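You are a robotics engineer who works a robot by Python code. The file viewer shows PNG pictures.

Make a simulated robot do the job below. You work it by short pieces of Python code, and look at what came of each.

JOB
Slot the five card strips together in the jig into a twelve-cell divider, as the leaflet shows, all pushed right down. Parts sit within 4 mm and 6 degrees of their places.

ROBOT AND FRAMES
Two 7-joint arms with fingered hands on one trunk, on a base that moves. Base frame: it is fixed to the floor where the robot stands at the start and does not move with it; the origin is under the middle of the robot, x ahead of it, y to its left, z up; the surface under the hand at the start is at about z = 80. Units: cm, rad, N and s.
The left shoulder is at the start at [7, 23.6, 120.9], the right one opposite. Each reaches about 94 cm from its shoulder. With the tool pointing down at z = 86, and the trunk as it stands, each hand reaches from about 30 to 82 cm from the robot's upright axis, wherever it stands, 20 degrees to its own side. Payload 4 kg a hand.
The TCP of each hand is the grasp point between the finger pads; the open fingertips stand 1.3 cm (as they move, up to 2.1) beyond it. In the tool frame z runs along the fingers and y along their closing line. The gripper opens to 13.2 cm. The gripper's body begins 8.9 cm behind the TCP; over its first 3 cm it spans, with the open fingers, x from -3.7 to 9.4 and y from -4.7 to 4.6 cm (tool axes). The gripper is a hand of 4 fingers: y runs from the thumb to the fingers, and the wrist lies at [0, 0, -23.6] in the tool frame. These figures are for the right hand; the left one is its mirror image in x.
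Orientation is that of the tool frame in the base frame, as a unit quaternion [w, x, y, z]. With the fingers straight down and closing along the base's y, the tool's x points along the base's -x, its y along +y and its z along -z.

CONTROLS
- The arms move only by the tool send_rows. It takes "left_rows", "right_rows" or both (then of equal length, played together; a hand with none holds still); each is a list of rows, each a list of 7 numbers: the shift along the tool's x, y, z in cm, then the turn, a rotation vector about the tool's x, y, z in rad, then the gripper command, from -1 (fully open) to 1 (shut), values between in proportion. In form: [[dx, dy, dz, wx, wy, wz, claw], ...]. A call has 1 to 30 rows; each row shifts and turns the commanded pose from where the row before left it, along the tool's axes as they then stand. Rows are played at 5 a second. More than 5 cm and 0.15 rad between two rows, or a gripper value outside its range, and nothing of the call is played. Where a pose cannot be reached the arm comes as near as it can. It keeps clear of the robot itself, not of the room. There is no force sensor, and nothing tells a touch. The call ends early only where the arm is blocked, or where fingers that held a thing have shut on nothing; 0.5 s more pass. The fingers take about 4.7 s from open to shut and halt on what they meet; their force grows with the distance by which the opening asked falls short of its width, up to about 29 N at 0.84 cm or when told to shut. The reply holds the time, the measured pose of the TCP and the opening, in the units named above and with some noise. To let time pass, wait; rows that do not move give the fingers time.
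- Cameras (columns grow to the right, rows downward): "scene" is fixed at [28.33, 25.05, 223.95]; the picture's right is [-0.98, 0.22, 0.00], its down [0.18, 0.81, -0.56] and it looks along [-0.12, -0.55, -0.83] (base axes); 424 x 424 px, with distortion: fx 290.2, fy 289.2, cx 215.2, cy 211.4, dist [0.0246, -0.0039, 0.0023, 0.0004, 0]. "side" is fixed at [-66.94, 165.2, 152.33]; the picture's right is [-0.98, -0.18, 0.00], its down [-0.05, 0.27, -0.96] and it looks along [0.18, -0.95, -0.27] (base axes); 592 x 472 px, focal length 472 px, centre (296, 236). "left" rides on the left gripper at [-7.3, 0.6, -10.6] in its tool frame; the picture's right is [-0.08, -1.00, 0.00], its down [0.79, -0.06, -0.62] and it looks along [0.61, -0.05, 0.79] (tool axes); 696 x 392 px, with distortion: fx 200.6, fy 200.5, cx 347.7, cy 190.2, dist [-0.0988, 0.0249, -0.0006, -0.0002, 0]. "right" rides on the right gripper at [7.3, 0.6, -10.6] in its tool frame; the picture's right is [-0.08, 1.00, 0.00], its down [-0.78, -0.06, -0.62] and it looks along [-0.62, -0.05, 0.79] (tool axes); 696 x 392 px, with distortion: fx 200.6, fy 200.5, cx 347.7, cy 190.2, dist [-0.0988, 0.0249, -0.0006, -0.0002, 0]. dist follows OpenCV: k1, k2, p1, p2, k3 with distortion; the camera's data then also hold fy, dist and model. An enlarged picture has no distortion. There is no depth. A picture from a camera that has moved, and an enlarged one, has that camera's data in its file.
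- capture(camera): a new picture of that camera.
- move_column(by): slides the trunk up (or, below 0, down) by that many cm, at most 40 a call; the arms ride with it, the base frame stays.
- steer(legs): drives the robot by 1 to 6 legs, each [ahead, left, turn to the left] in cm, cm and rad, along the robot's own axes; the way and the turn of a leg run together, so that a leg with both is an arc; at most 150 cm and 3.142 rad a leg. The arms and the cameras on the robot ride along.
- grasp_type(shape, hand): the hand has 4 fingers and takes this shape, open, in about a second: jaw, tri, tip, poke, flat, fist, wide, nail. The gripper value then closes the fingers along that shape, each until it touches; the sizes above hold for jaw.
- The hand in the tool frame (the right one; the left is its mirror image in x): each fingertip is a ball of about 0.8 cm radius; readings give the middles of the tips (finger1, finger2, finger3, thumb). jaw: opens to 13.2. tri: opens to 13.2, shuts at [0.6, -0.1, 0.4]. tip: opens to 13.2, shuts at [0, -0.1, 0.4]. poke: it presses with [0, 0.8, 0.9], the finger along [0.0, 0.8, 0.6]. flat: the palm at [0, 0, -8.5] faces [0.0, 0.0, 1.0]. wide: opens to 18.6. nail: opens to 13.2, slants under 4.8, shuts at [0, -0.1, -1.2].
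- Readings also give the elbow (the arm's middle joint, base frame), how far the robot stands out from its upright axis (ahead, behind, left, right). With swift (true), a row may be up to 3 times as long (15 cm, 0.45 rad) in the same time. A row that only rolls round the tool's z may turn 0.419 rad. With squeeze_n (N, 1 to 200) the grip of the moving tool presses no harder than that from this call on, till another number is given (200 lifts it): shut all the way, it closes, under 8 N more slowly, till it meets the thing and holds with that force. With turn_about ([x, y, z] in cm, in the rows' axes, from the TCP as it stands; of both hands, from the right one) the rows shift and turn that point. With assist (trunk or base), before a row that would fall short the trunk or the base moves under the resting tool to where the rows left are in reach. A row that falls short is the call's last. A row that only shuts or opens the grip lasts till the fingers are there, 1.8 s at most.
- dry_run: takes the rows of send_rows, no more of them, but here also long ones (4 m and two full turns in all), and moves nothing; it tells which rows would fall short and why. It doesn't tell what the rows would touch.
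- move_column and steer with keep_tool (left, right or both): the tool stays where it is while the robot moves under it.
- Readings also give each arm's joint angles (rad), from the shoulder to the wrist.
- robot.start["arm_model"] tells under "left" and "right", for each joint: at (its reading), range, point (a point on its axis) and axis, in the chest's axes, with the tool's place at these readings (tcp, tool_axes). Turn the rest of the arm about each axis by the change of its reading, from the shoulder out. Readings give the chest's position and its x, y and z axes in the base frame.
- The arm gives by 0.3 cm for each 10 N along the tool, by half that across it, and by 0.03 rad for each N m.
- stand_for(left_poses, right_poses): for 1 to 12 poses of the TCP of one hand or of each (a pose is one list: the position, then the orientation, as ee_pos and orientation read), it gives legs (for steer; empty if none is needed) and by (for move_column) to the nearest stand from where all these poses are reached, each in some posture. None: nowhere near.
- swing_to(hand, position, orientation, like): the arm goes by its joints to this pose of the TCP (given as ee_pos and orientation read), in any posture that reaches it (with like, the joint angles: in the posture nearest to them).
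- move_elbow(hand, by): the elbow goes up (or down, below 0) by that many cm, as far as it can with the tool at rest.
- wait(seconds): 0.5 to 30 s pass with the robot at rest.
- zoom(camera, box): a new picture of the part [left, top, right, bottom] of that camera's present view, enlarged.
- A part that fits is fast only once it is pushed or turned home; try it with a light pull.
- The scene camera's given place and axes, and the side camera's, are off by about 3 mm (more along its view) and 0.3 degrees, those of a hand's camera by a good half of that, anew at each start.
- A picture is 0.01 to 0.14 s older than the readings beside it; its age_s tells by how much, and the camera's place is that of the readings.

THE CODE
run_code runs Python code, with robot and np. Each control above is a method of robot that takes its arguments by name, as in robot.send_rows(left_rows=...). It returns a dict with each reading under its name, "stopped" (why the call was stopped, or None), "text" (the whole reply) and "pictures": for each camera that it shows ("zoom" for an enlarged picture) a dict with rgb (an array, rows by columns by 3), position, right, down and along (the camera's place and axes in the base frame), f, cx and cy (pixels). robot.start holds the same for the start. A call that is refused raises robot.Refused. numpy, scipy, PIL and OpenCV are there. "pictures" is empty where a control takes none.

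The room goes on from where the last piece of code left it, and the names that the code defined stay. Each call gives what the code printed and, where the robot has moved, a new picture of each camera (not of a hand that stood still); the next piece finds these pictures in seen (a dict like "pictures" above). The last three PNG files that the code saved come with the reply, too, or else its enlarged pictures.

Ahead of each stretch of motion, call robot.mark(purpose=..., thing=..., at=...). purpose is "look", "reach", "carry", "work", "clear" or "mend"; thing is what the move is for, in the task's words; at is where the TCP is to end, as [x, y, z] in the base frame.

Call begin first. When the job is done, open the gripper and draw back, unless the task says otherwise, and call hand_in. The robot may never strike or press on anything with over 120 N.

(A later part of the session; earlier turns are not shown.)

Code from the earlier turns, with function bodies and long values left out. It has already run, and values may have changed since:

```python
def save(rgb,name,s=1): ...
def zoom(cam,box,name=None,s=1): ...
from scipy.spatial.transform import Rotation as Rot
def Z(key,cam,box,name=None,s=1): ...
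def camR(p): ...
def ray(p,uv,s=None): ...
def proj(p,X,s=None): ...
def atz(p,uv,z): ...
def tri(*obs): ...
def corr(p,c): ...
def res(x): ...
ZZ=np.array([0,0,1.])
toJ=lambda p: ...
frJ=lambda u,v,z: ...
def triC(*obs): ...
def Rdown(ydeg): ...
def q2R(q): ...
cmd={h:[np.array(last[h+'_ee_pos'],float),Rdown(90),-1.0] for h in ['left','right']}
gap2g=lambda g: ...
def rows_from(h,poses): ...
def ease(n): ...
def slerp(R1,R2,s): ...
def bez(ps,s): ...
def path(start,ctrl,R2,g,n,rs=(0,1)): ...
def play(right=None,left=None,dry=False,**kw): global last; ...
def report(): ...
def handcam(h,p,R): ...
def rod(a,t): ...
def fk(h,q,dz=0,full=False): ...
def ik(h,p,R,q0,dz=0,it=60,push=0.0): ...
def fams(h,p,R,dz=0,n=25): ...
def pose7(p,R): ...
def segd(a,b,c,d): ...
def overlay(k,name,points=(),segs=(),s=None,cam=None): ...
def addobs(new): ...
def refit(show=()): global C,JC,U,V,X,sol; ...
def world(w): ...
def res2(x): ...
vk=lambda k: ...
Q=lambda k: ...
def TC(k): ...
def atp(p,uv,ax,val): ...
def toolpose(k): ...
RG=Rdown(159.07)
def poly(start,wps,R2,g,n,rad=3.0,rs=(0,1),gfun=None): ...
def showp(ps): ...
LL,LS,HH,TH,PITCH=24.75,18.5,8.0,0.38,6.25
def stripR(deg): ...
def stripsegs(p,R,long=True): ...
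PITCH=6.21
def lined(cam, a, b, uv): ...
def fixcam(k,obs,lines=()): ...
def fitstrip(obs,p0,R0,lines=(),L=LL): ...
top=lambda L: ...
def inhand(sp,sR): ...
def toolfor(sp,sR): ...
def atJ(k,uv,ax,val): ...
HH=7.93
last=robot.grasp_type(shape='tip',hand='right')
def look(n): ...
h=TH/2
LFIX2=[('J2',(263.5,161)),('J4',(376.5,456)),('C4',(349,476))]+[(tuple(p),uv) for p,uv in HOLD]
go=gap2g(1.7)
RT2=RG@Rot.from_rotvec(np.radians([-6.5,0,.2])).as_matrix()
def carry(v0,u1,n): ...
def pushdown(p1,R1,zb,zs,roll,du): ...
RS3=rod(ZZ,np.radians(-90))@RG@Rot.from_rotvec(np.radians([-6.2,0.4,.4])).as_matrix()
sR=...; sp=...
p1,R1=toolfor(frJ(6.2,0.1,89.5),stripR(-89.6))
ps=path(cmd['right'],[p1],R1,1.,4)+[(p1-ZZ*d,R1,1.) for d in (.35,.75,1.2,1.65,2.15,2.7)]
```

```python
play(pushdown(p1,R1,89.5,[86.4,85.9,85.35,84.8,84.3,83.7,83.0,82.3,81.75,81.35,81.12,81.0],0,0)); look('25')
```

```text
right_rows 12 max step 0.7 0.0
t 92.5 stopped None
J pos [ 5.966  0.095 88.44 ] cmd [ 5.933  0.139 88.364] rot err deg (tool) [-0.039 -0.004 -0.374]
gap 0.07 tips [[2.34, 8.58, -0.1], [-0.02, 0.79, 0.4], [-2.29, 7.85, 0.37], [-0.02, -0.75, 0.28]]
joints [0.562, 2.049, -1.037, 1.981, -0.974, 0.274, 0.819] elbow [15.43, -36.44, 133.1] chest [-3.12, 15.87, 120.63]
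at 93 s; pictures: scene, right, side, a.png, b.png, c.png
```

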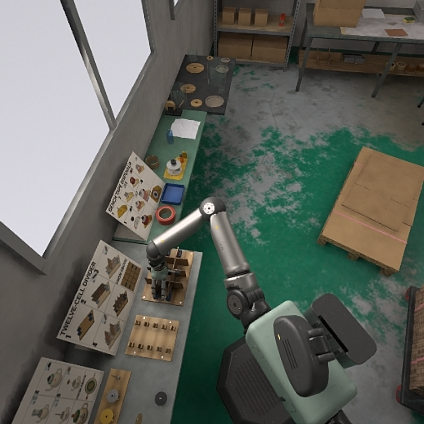

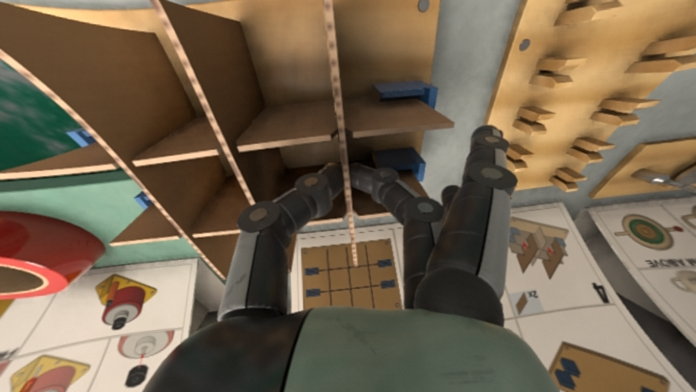

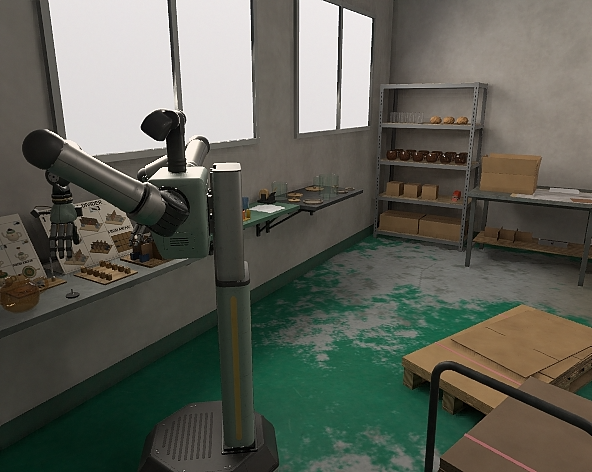

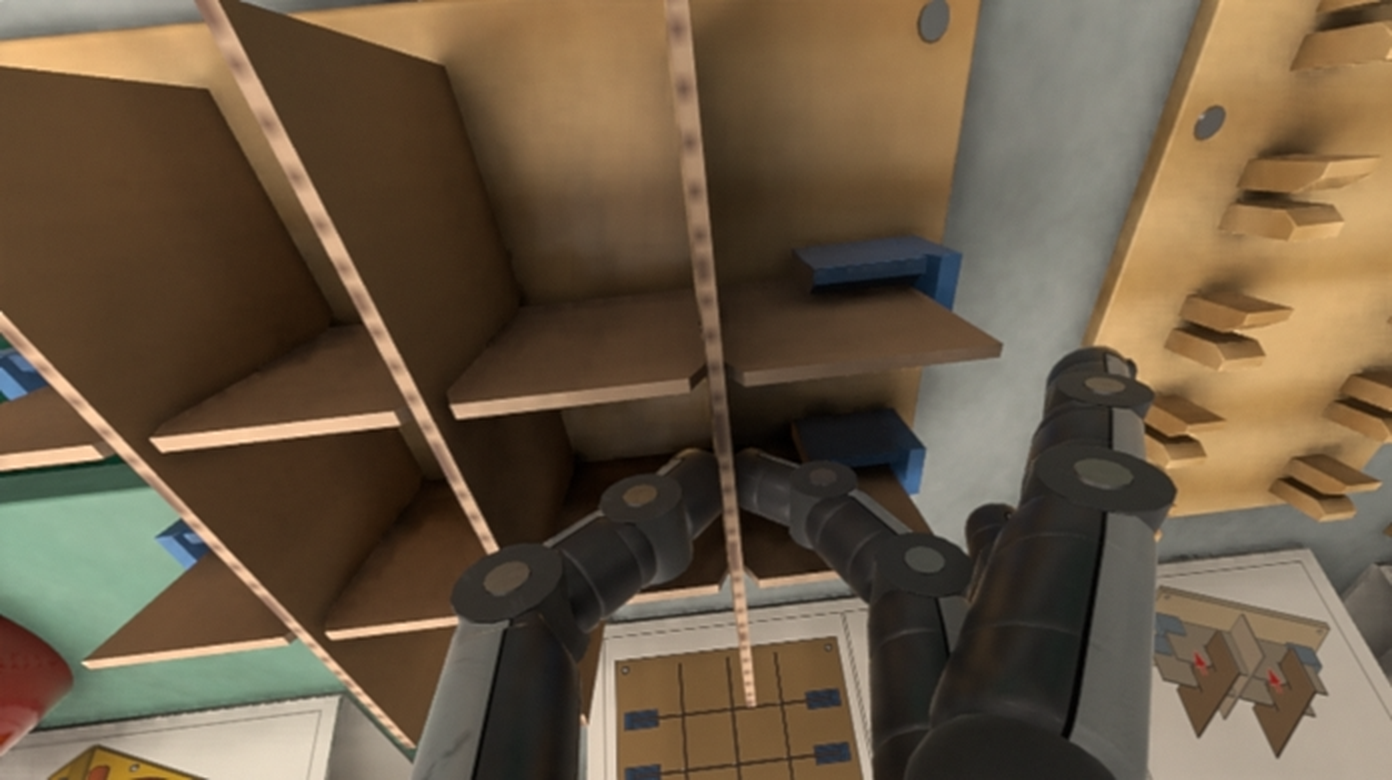

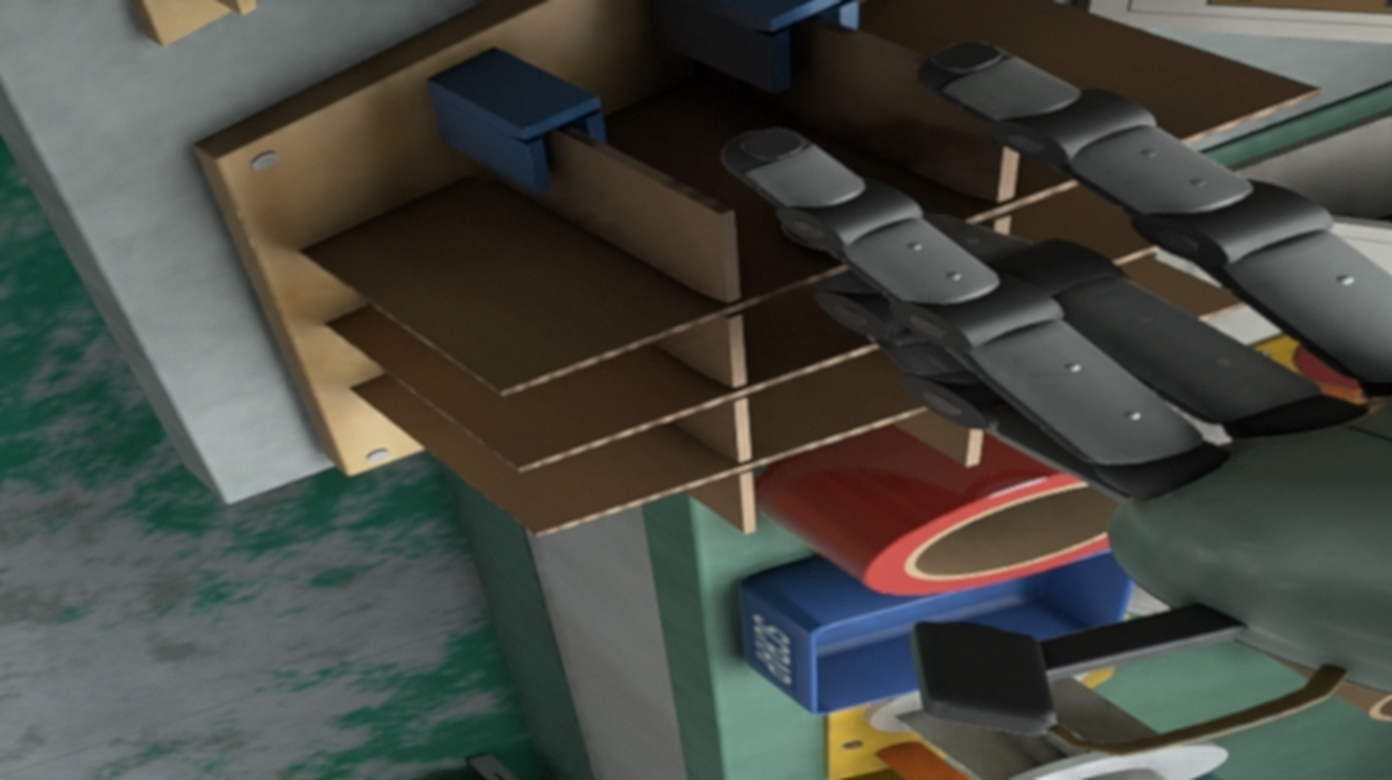

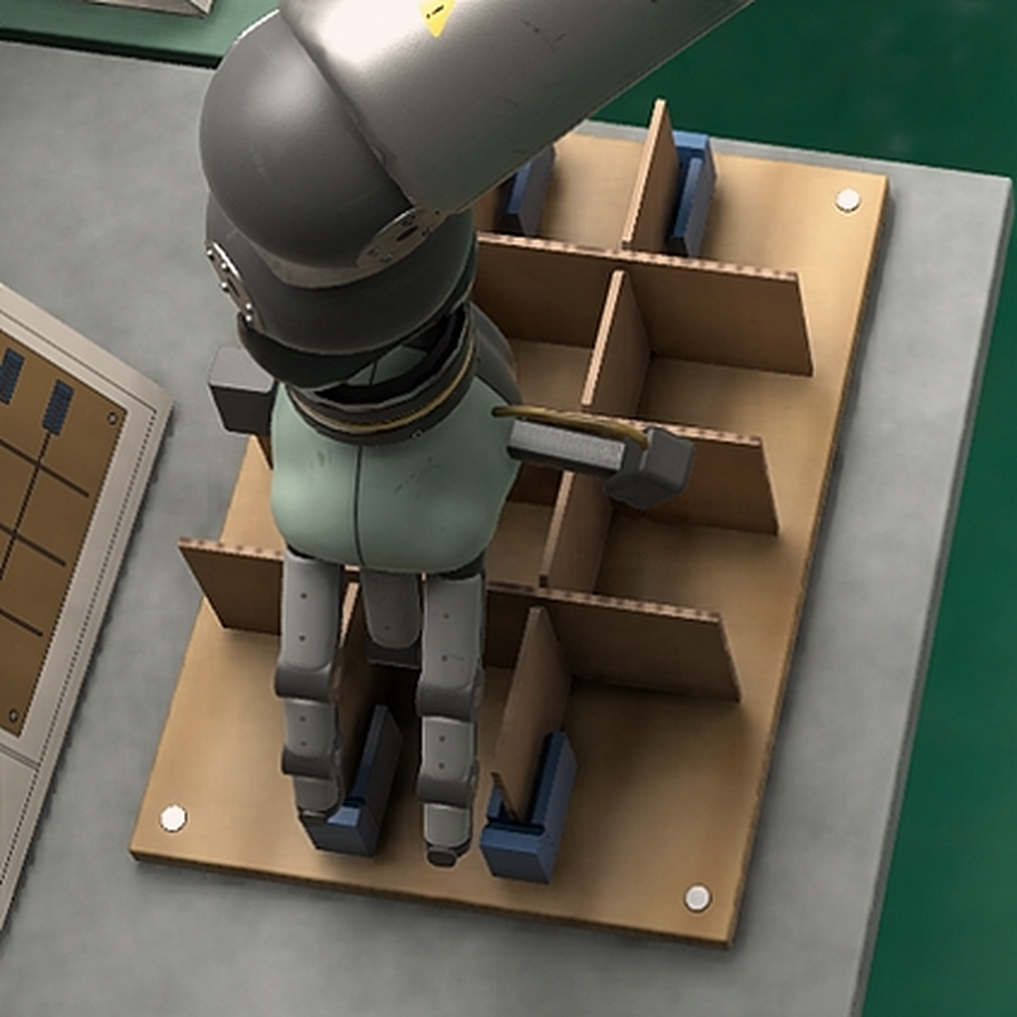

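```python
fixcam('l25',[(n,(u+.5,v-.7)) for n,(u,v) in LFIX2])
sp2,sR2=fitstrip([('l25',(-LS/2,h,0),(299,251)),('l25',(-LS/2,h,HH),(503,391)),('l25',(LS/2,h,HH),(1319,87)),('c25',(-LS/2,0,HH),(718,616)),('c25',(-LS/2,h,0),(740,701)),('c25',(LS/2,0,HH),(179,541)),('c25',(LS/2,h,0),(223,628))],frJ(6.2,0,81.2),stripR(-90),L=LS)
assert sp2[2]<81.33
c=toJ(cmd['right'][0]); end=frJ(-6,0,106)
robot.mark(purpose='clear',thing='twelve-cell divider',at=end.tolist())
play([(cmd['right'][0],cmd['right'][1],go)])
assert last['stopped'] is None and last['right_finger_gap']>1.2
ps=poly(cmd['right'],[frJ(c[0],c[1],97),end],cmd['right'][1],go,20,rad=[4.5])
ps=[(p,R,go if p[2]<90.2 else -1.) for p,R,_ in ps]
play(ps)
Z('r26','right',[250,0,500,200],'a.png',2); Z('l26','left',[580,160,696,285],'b.png',2); Z('c26','scene',[132,240,203,311],'c.png',2.4);
```

```text
l25 cam [ 0.03  -0.056 -0.019] [ 0.012  0.074 -0.057] res [ 1.  -0.2  0.  -0.4  0.1  0.4 -0.2 -0.2 -0.1 -0.2 -0.2 -0.1  0.   0.4 -0.1  0.2]
bottom centre [ 6.133  0.107 81.195] roll,pitch,yaw [-0.382  0.022  0.408] sd [0.023 0.032 0.026] [0.284 0.106 0.129]
res [ 1.3 -1.  -0.1  0.1 -0.2  0.9 -0.5  0.1 -1.3 -0.6  0.7  0.6  1.4  0.4]
corners [[6.2, 9.36, 81.19], [6.07, -9.14, 81.2], [6.25, 9.36, 89.12], [6.12, -9.14, 89.13]]
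right_rows 1 max step 0.0 0.0
t 94.2 stopped None
J pos [ 6.059  0.198 88.25 ] cmd [ 5.933  0.139 88.364] rot err deg (tool) [-0.152  0.017 -0.374]
gap 1.63 tips [[2.27, 9.93, -0.89], [0.06, 1.67, 0.52], [-2.34, 9.9, -0.96], [0.01, -1.86, 0.37]]
joints [0.562, 2.047, -1.038, 1.981, -0.97, 0.272, 0.82] elbow [15.71, -36.56, 133.21] chest [-3.19, 15.75, 120.74]
right_rows 20 max step 1.84 0.0
t 98.6 stopped None
J pos [ -6.113  -0.042 105.92 ] cmd [ -6.   0. 106.] rot err deg (tool) [-0.039 -0.004 -0.374]
gap 13.22 tips [[2.32, 9.58, -0.63], [-0.1, 7.33, 0.54], [-2.34, 9.9, -0.96], [-0.04, -7.55, 0.28]]
joints [0.524, 2.375, -0.935, 1.719, -1.185, 0.716, 0.414] elbow [9.84, -32.3, 142.1] chest [-3.22, 15.75, 120.74]
at 99 s; pictures: scene, right, side, a.png, b.png, c.png
```

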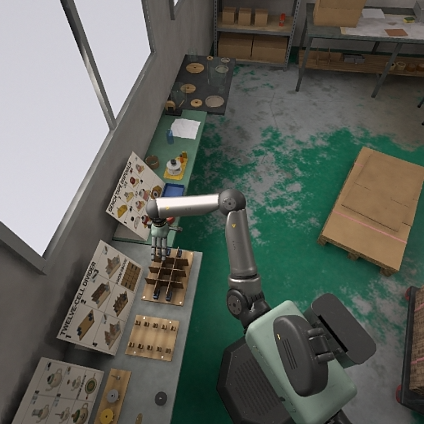

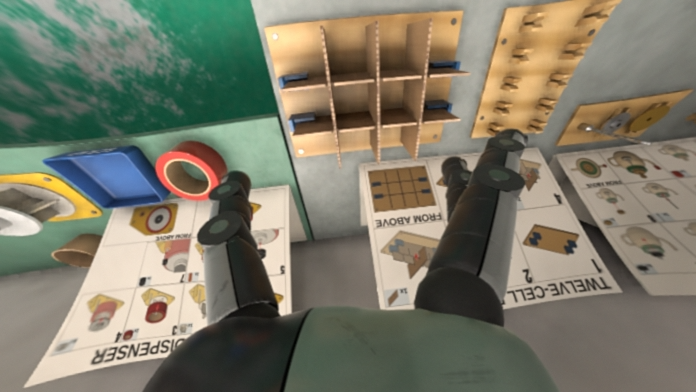

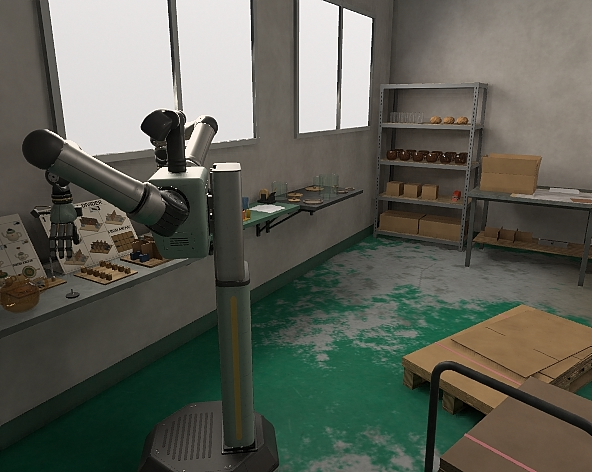

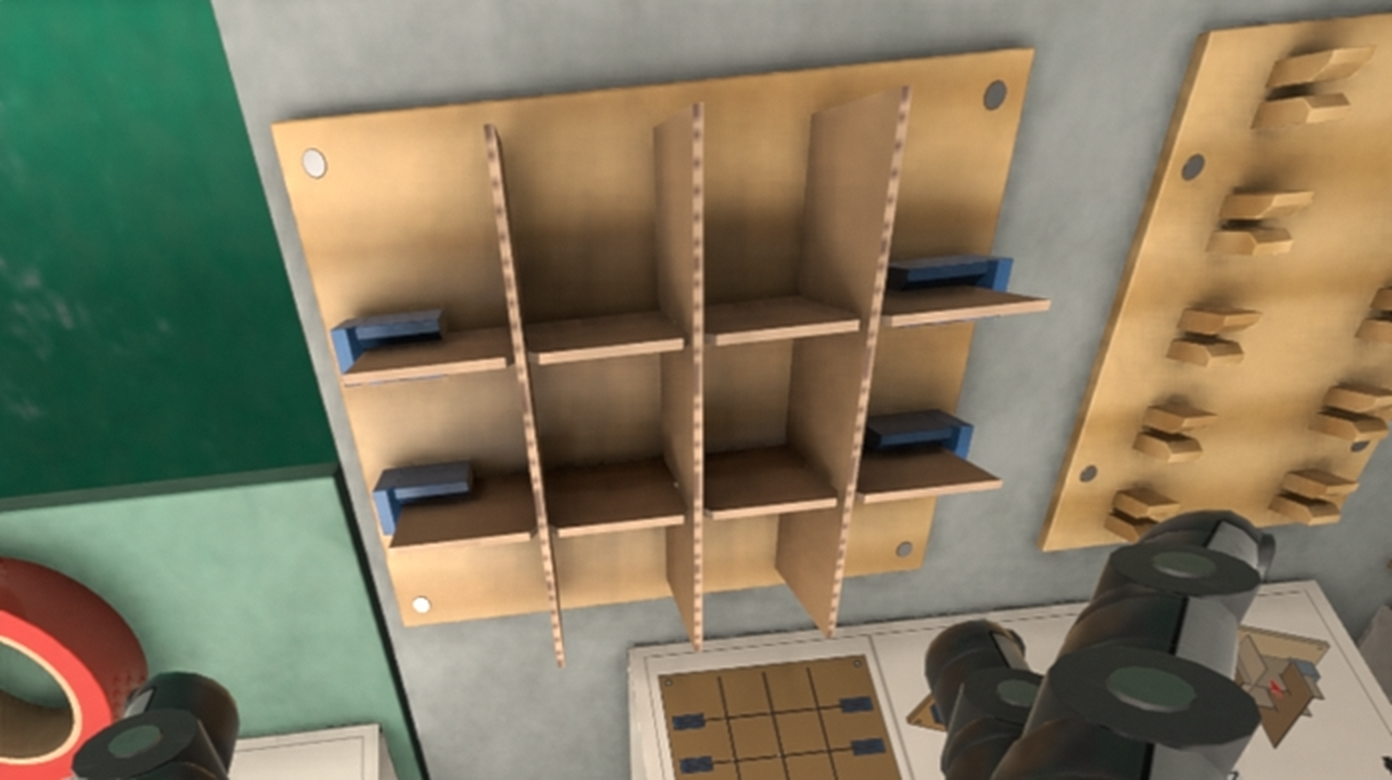

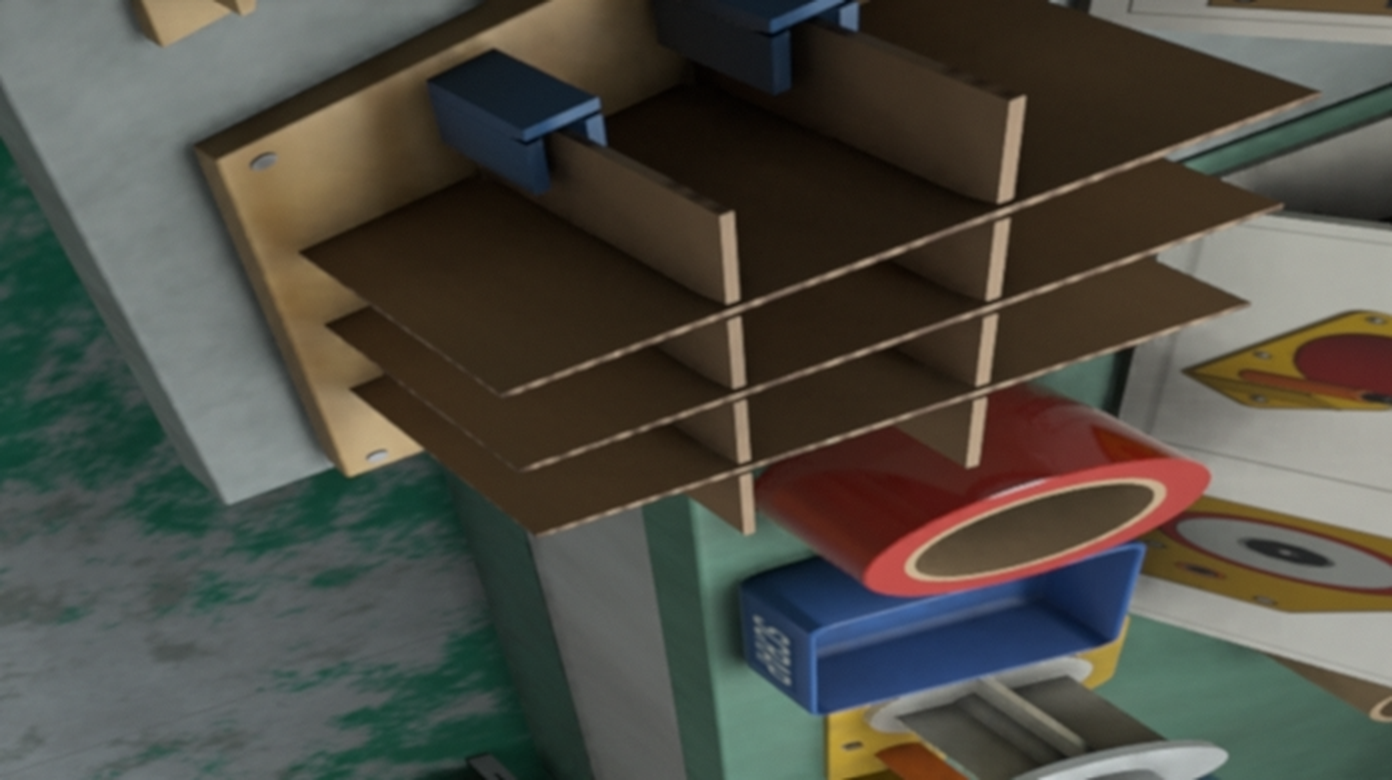

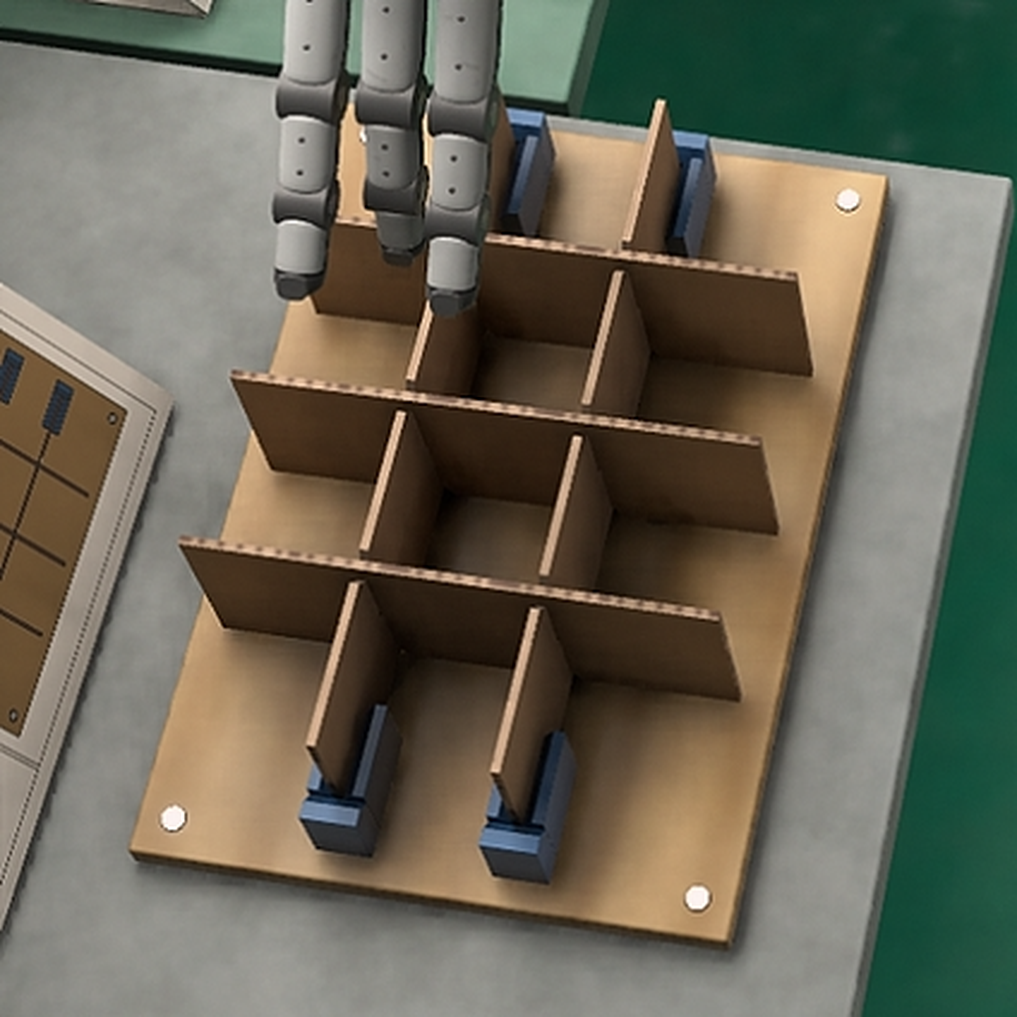

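```python
fixcam('l26',LFIX2)
fixcam('r26',[('J4',(314.5,163)),('J2',(994.5,95)),('J3',(421.5,605)),('J1',(904,549.5)),('R1',(1193,166.5))])
ends={'long near -':((-LL/2,-3.11),[('r26',(345,379)),('l26',(750,533)),('c26',(660,100))]),
'long near +':((LL/2,-3.11),[('r26',(1049,303)),('l26',(727,213)),('c26',(495,773))]),
'long far -':((-LL/2,3.11),[('r26',(389,550)),('l26',(972,466))]),
'long far +':((LL/2,3.11),[('r26',(1001,484)),('l26',(1017,98)),('c26',(311,747))]),
'short 1 -':((-PITCH,-LS/2),[('r26',(490,125)),('l26',(538,534)),('c26',(796,275))]),
'short 1 +':((-PITCH,LS/2),[('r26',(561,667)),('l26',(1249,303))]),
'short 2 -':((0,-LS/2),[('r26',(698,103)),('l26',(520,470)),('c26',(760,441))]),
'short 2 +':((0,LS/2),[('r26',(699,651)),('l26',(1282,207)),('c26',(232,373))]),
'short 3 -':((PITCH,-LS/2),[('r26',(906,87)),('l26',(504,395)),('c26',(719,615))]),
'short 3 +':((PITCH,LS/2),[('r26',(832,637)),('l26',(1320,92)),('c26',(180,539))])}
for n,(t,o) in ends.items():
    p,e=triC(*o); print(n,'off by mm',((p-np.r_[t,81.19+HH])*10).round(1),e)
```

```text
l26 cam [ 0.02  -0.045 -0.008] [ 0.031  0.085 -0.043] res [ 0.9 -0.3  0.  -0.5  0.1  0.3 -0.2 -0.2 -0.1 -0.1 -0.3 -0.1  0.   0.4  0.1  0.2]
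r26 cam [0.052 0.016 0.054] [-0.017  0.006  0.142] res [-0.5  0.3  0.6  0.3  0.3 -1.1  0.2 -0.7 -0.1  0.7]
long near - off by mm [0.3 0.5 1. ] [0.03, 0.01, 0.03]
long near + off by mm [0.2 0.2 0.4] [0.02, 0.01, 0.01]
long far - off by mm [ 0.2 -0.2  0.9] [0.04, 0.04]
long far + off by mm [0.5 0.2 0.4] [0.05, 0.02, 0.04]
short 1 - off by mm [-1.5  0.3  0.3] [0.04, 0.05, 0.05]
short 1 + off by mm [0.5 1.  0.2] [0.0, 0.0]
short 2 - off by mm [-1.7 -0.1  0.3] [0.02, 0.03, 0.01]
short 2 + off by mm [1.2 0.3 1.1] [0.02, 0.01, 0.01]
short 3 - off by mm [-1.3  0.8  0.3] [0.01, 0.03, 0.02]
short 3 + off by mm [0.3 1.3 0.6] [0.05, 0.04, 0.06]
at 99 s; pictures: none, as the robot has not moved
```

Request:
hand_in()

```text
Handed in.
```

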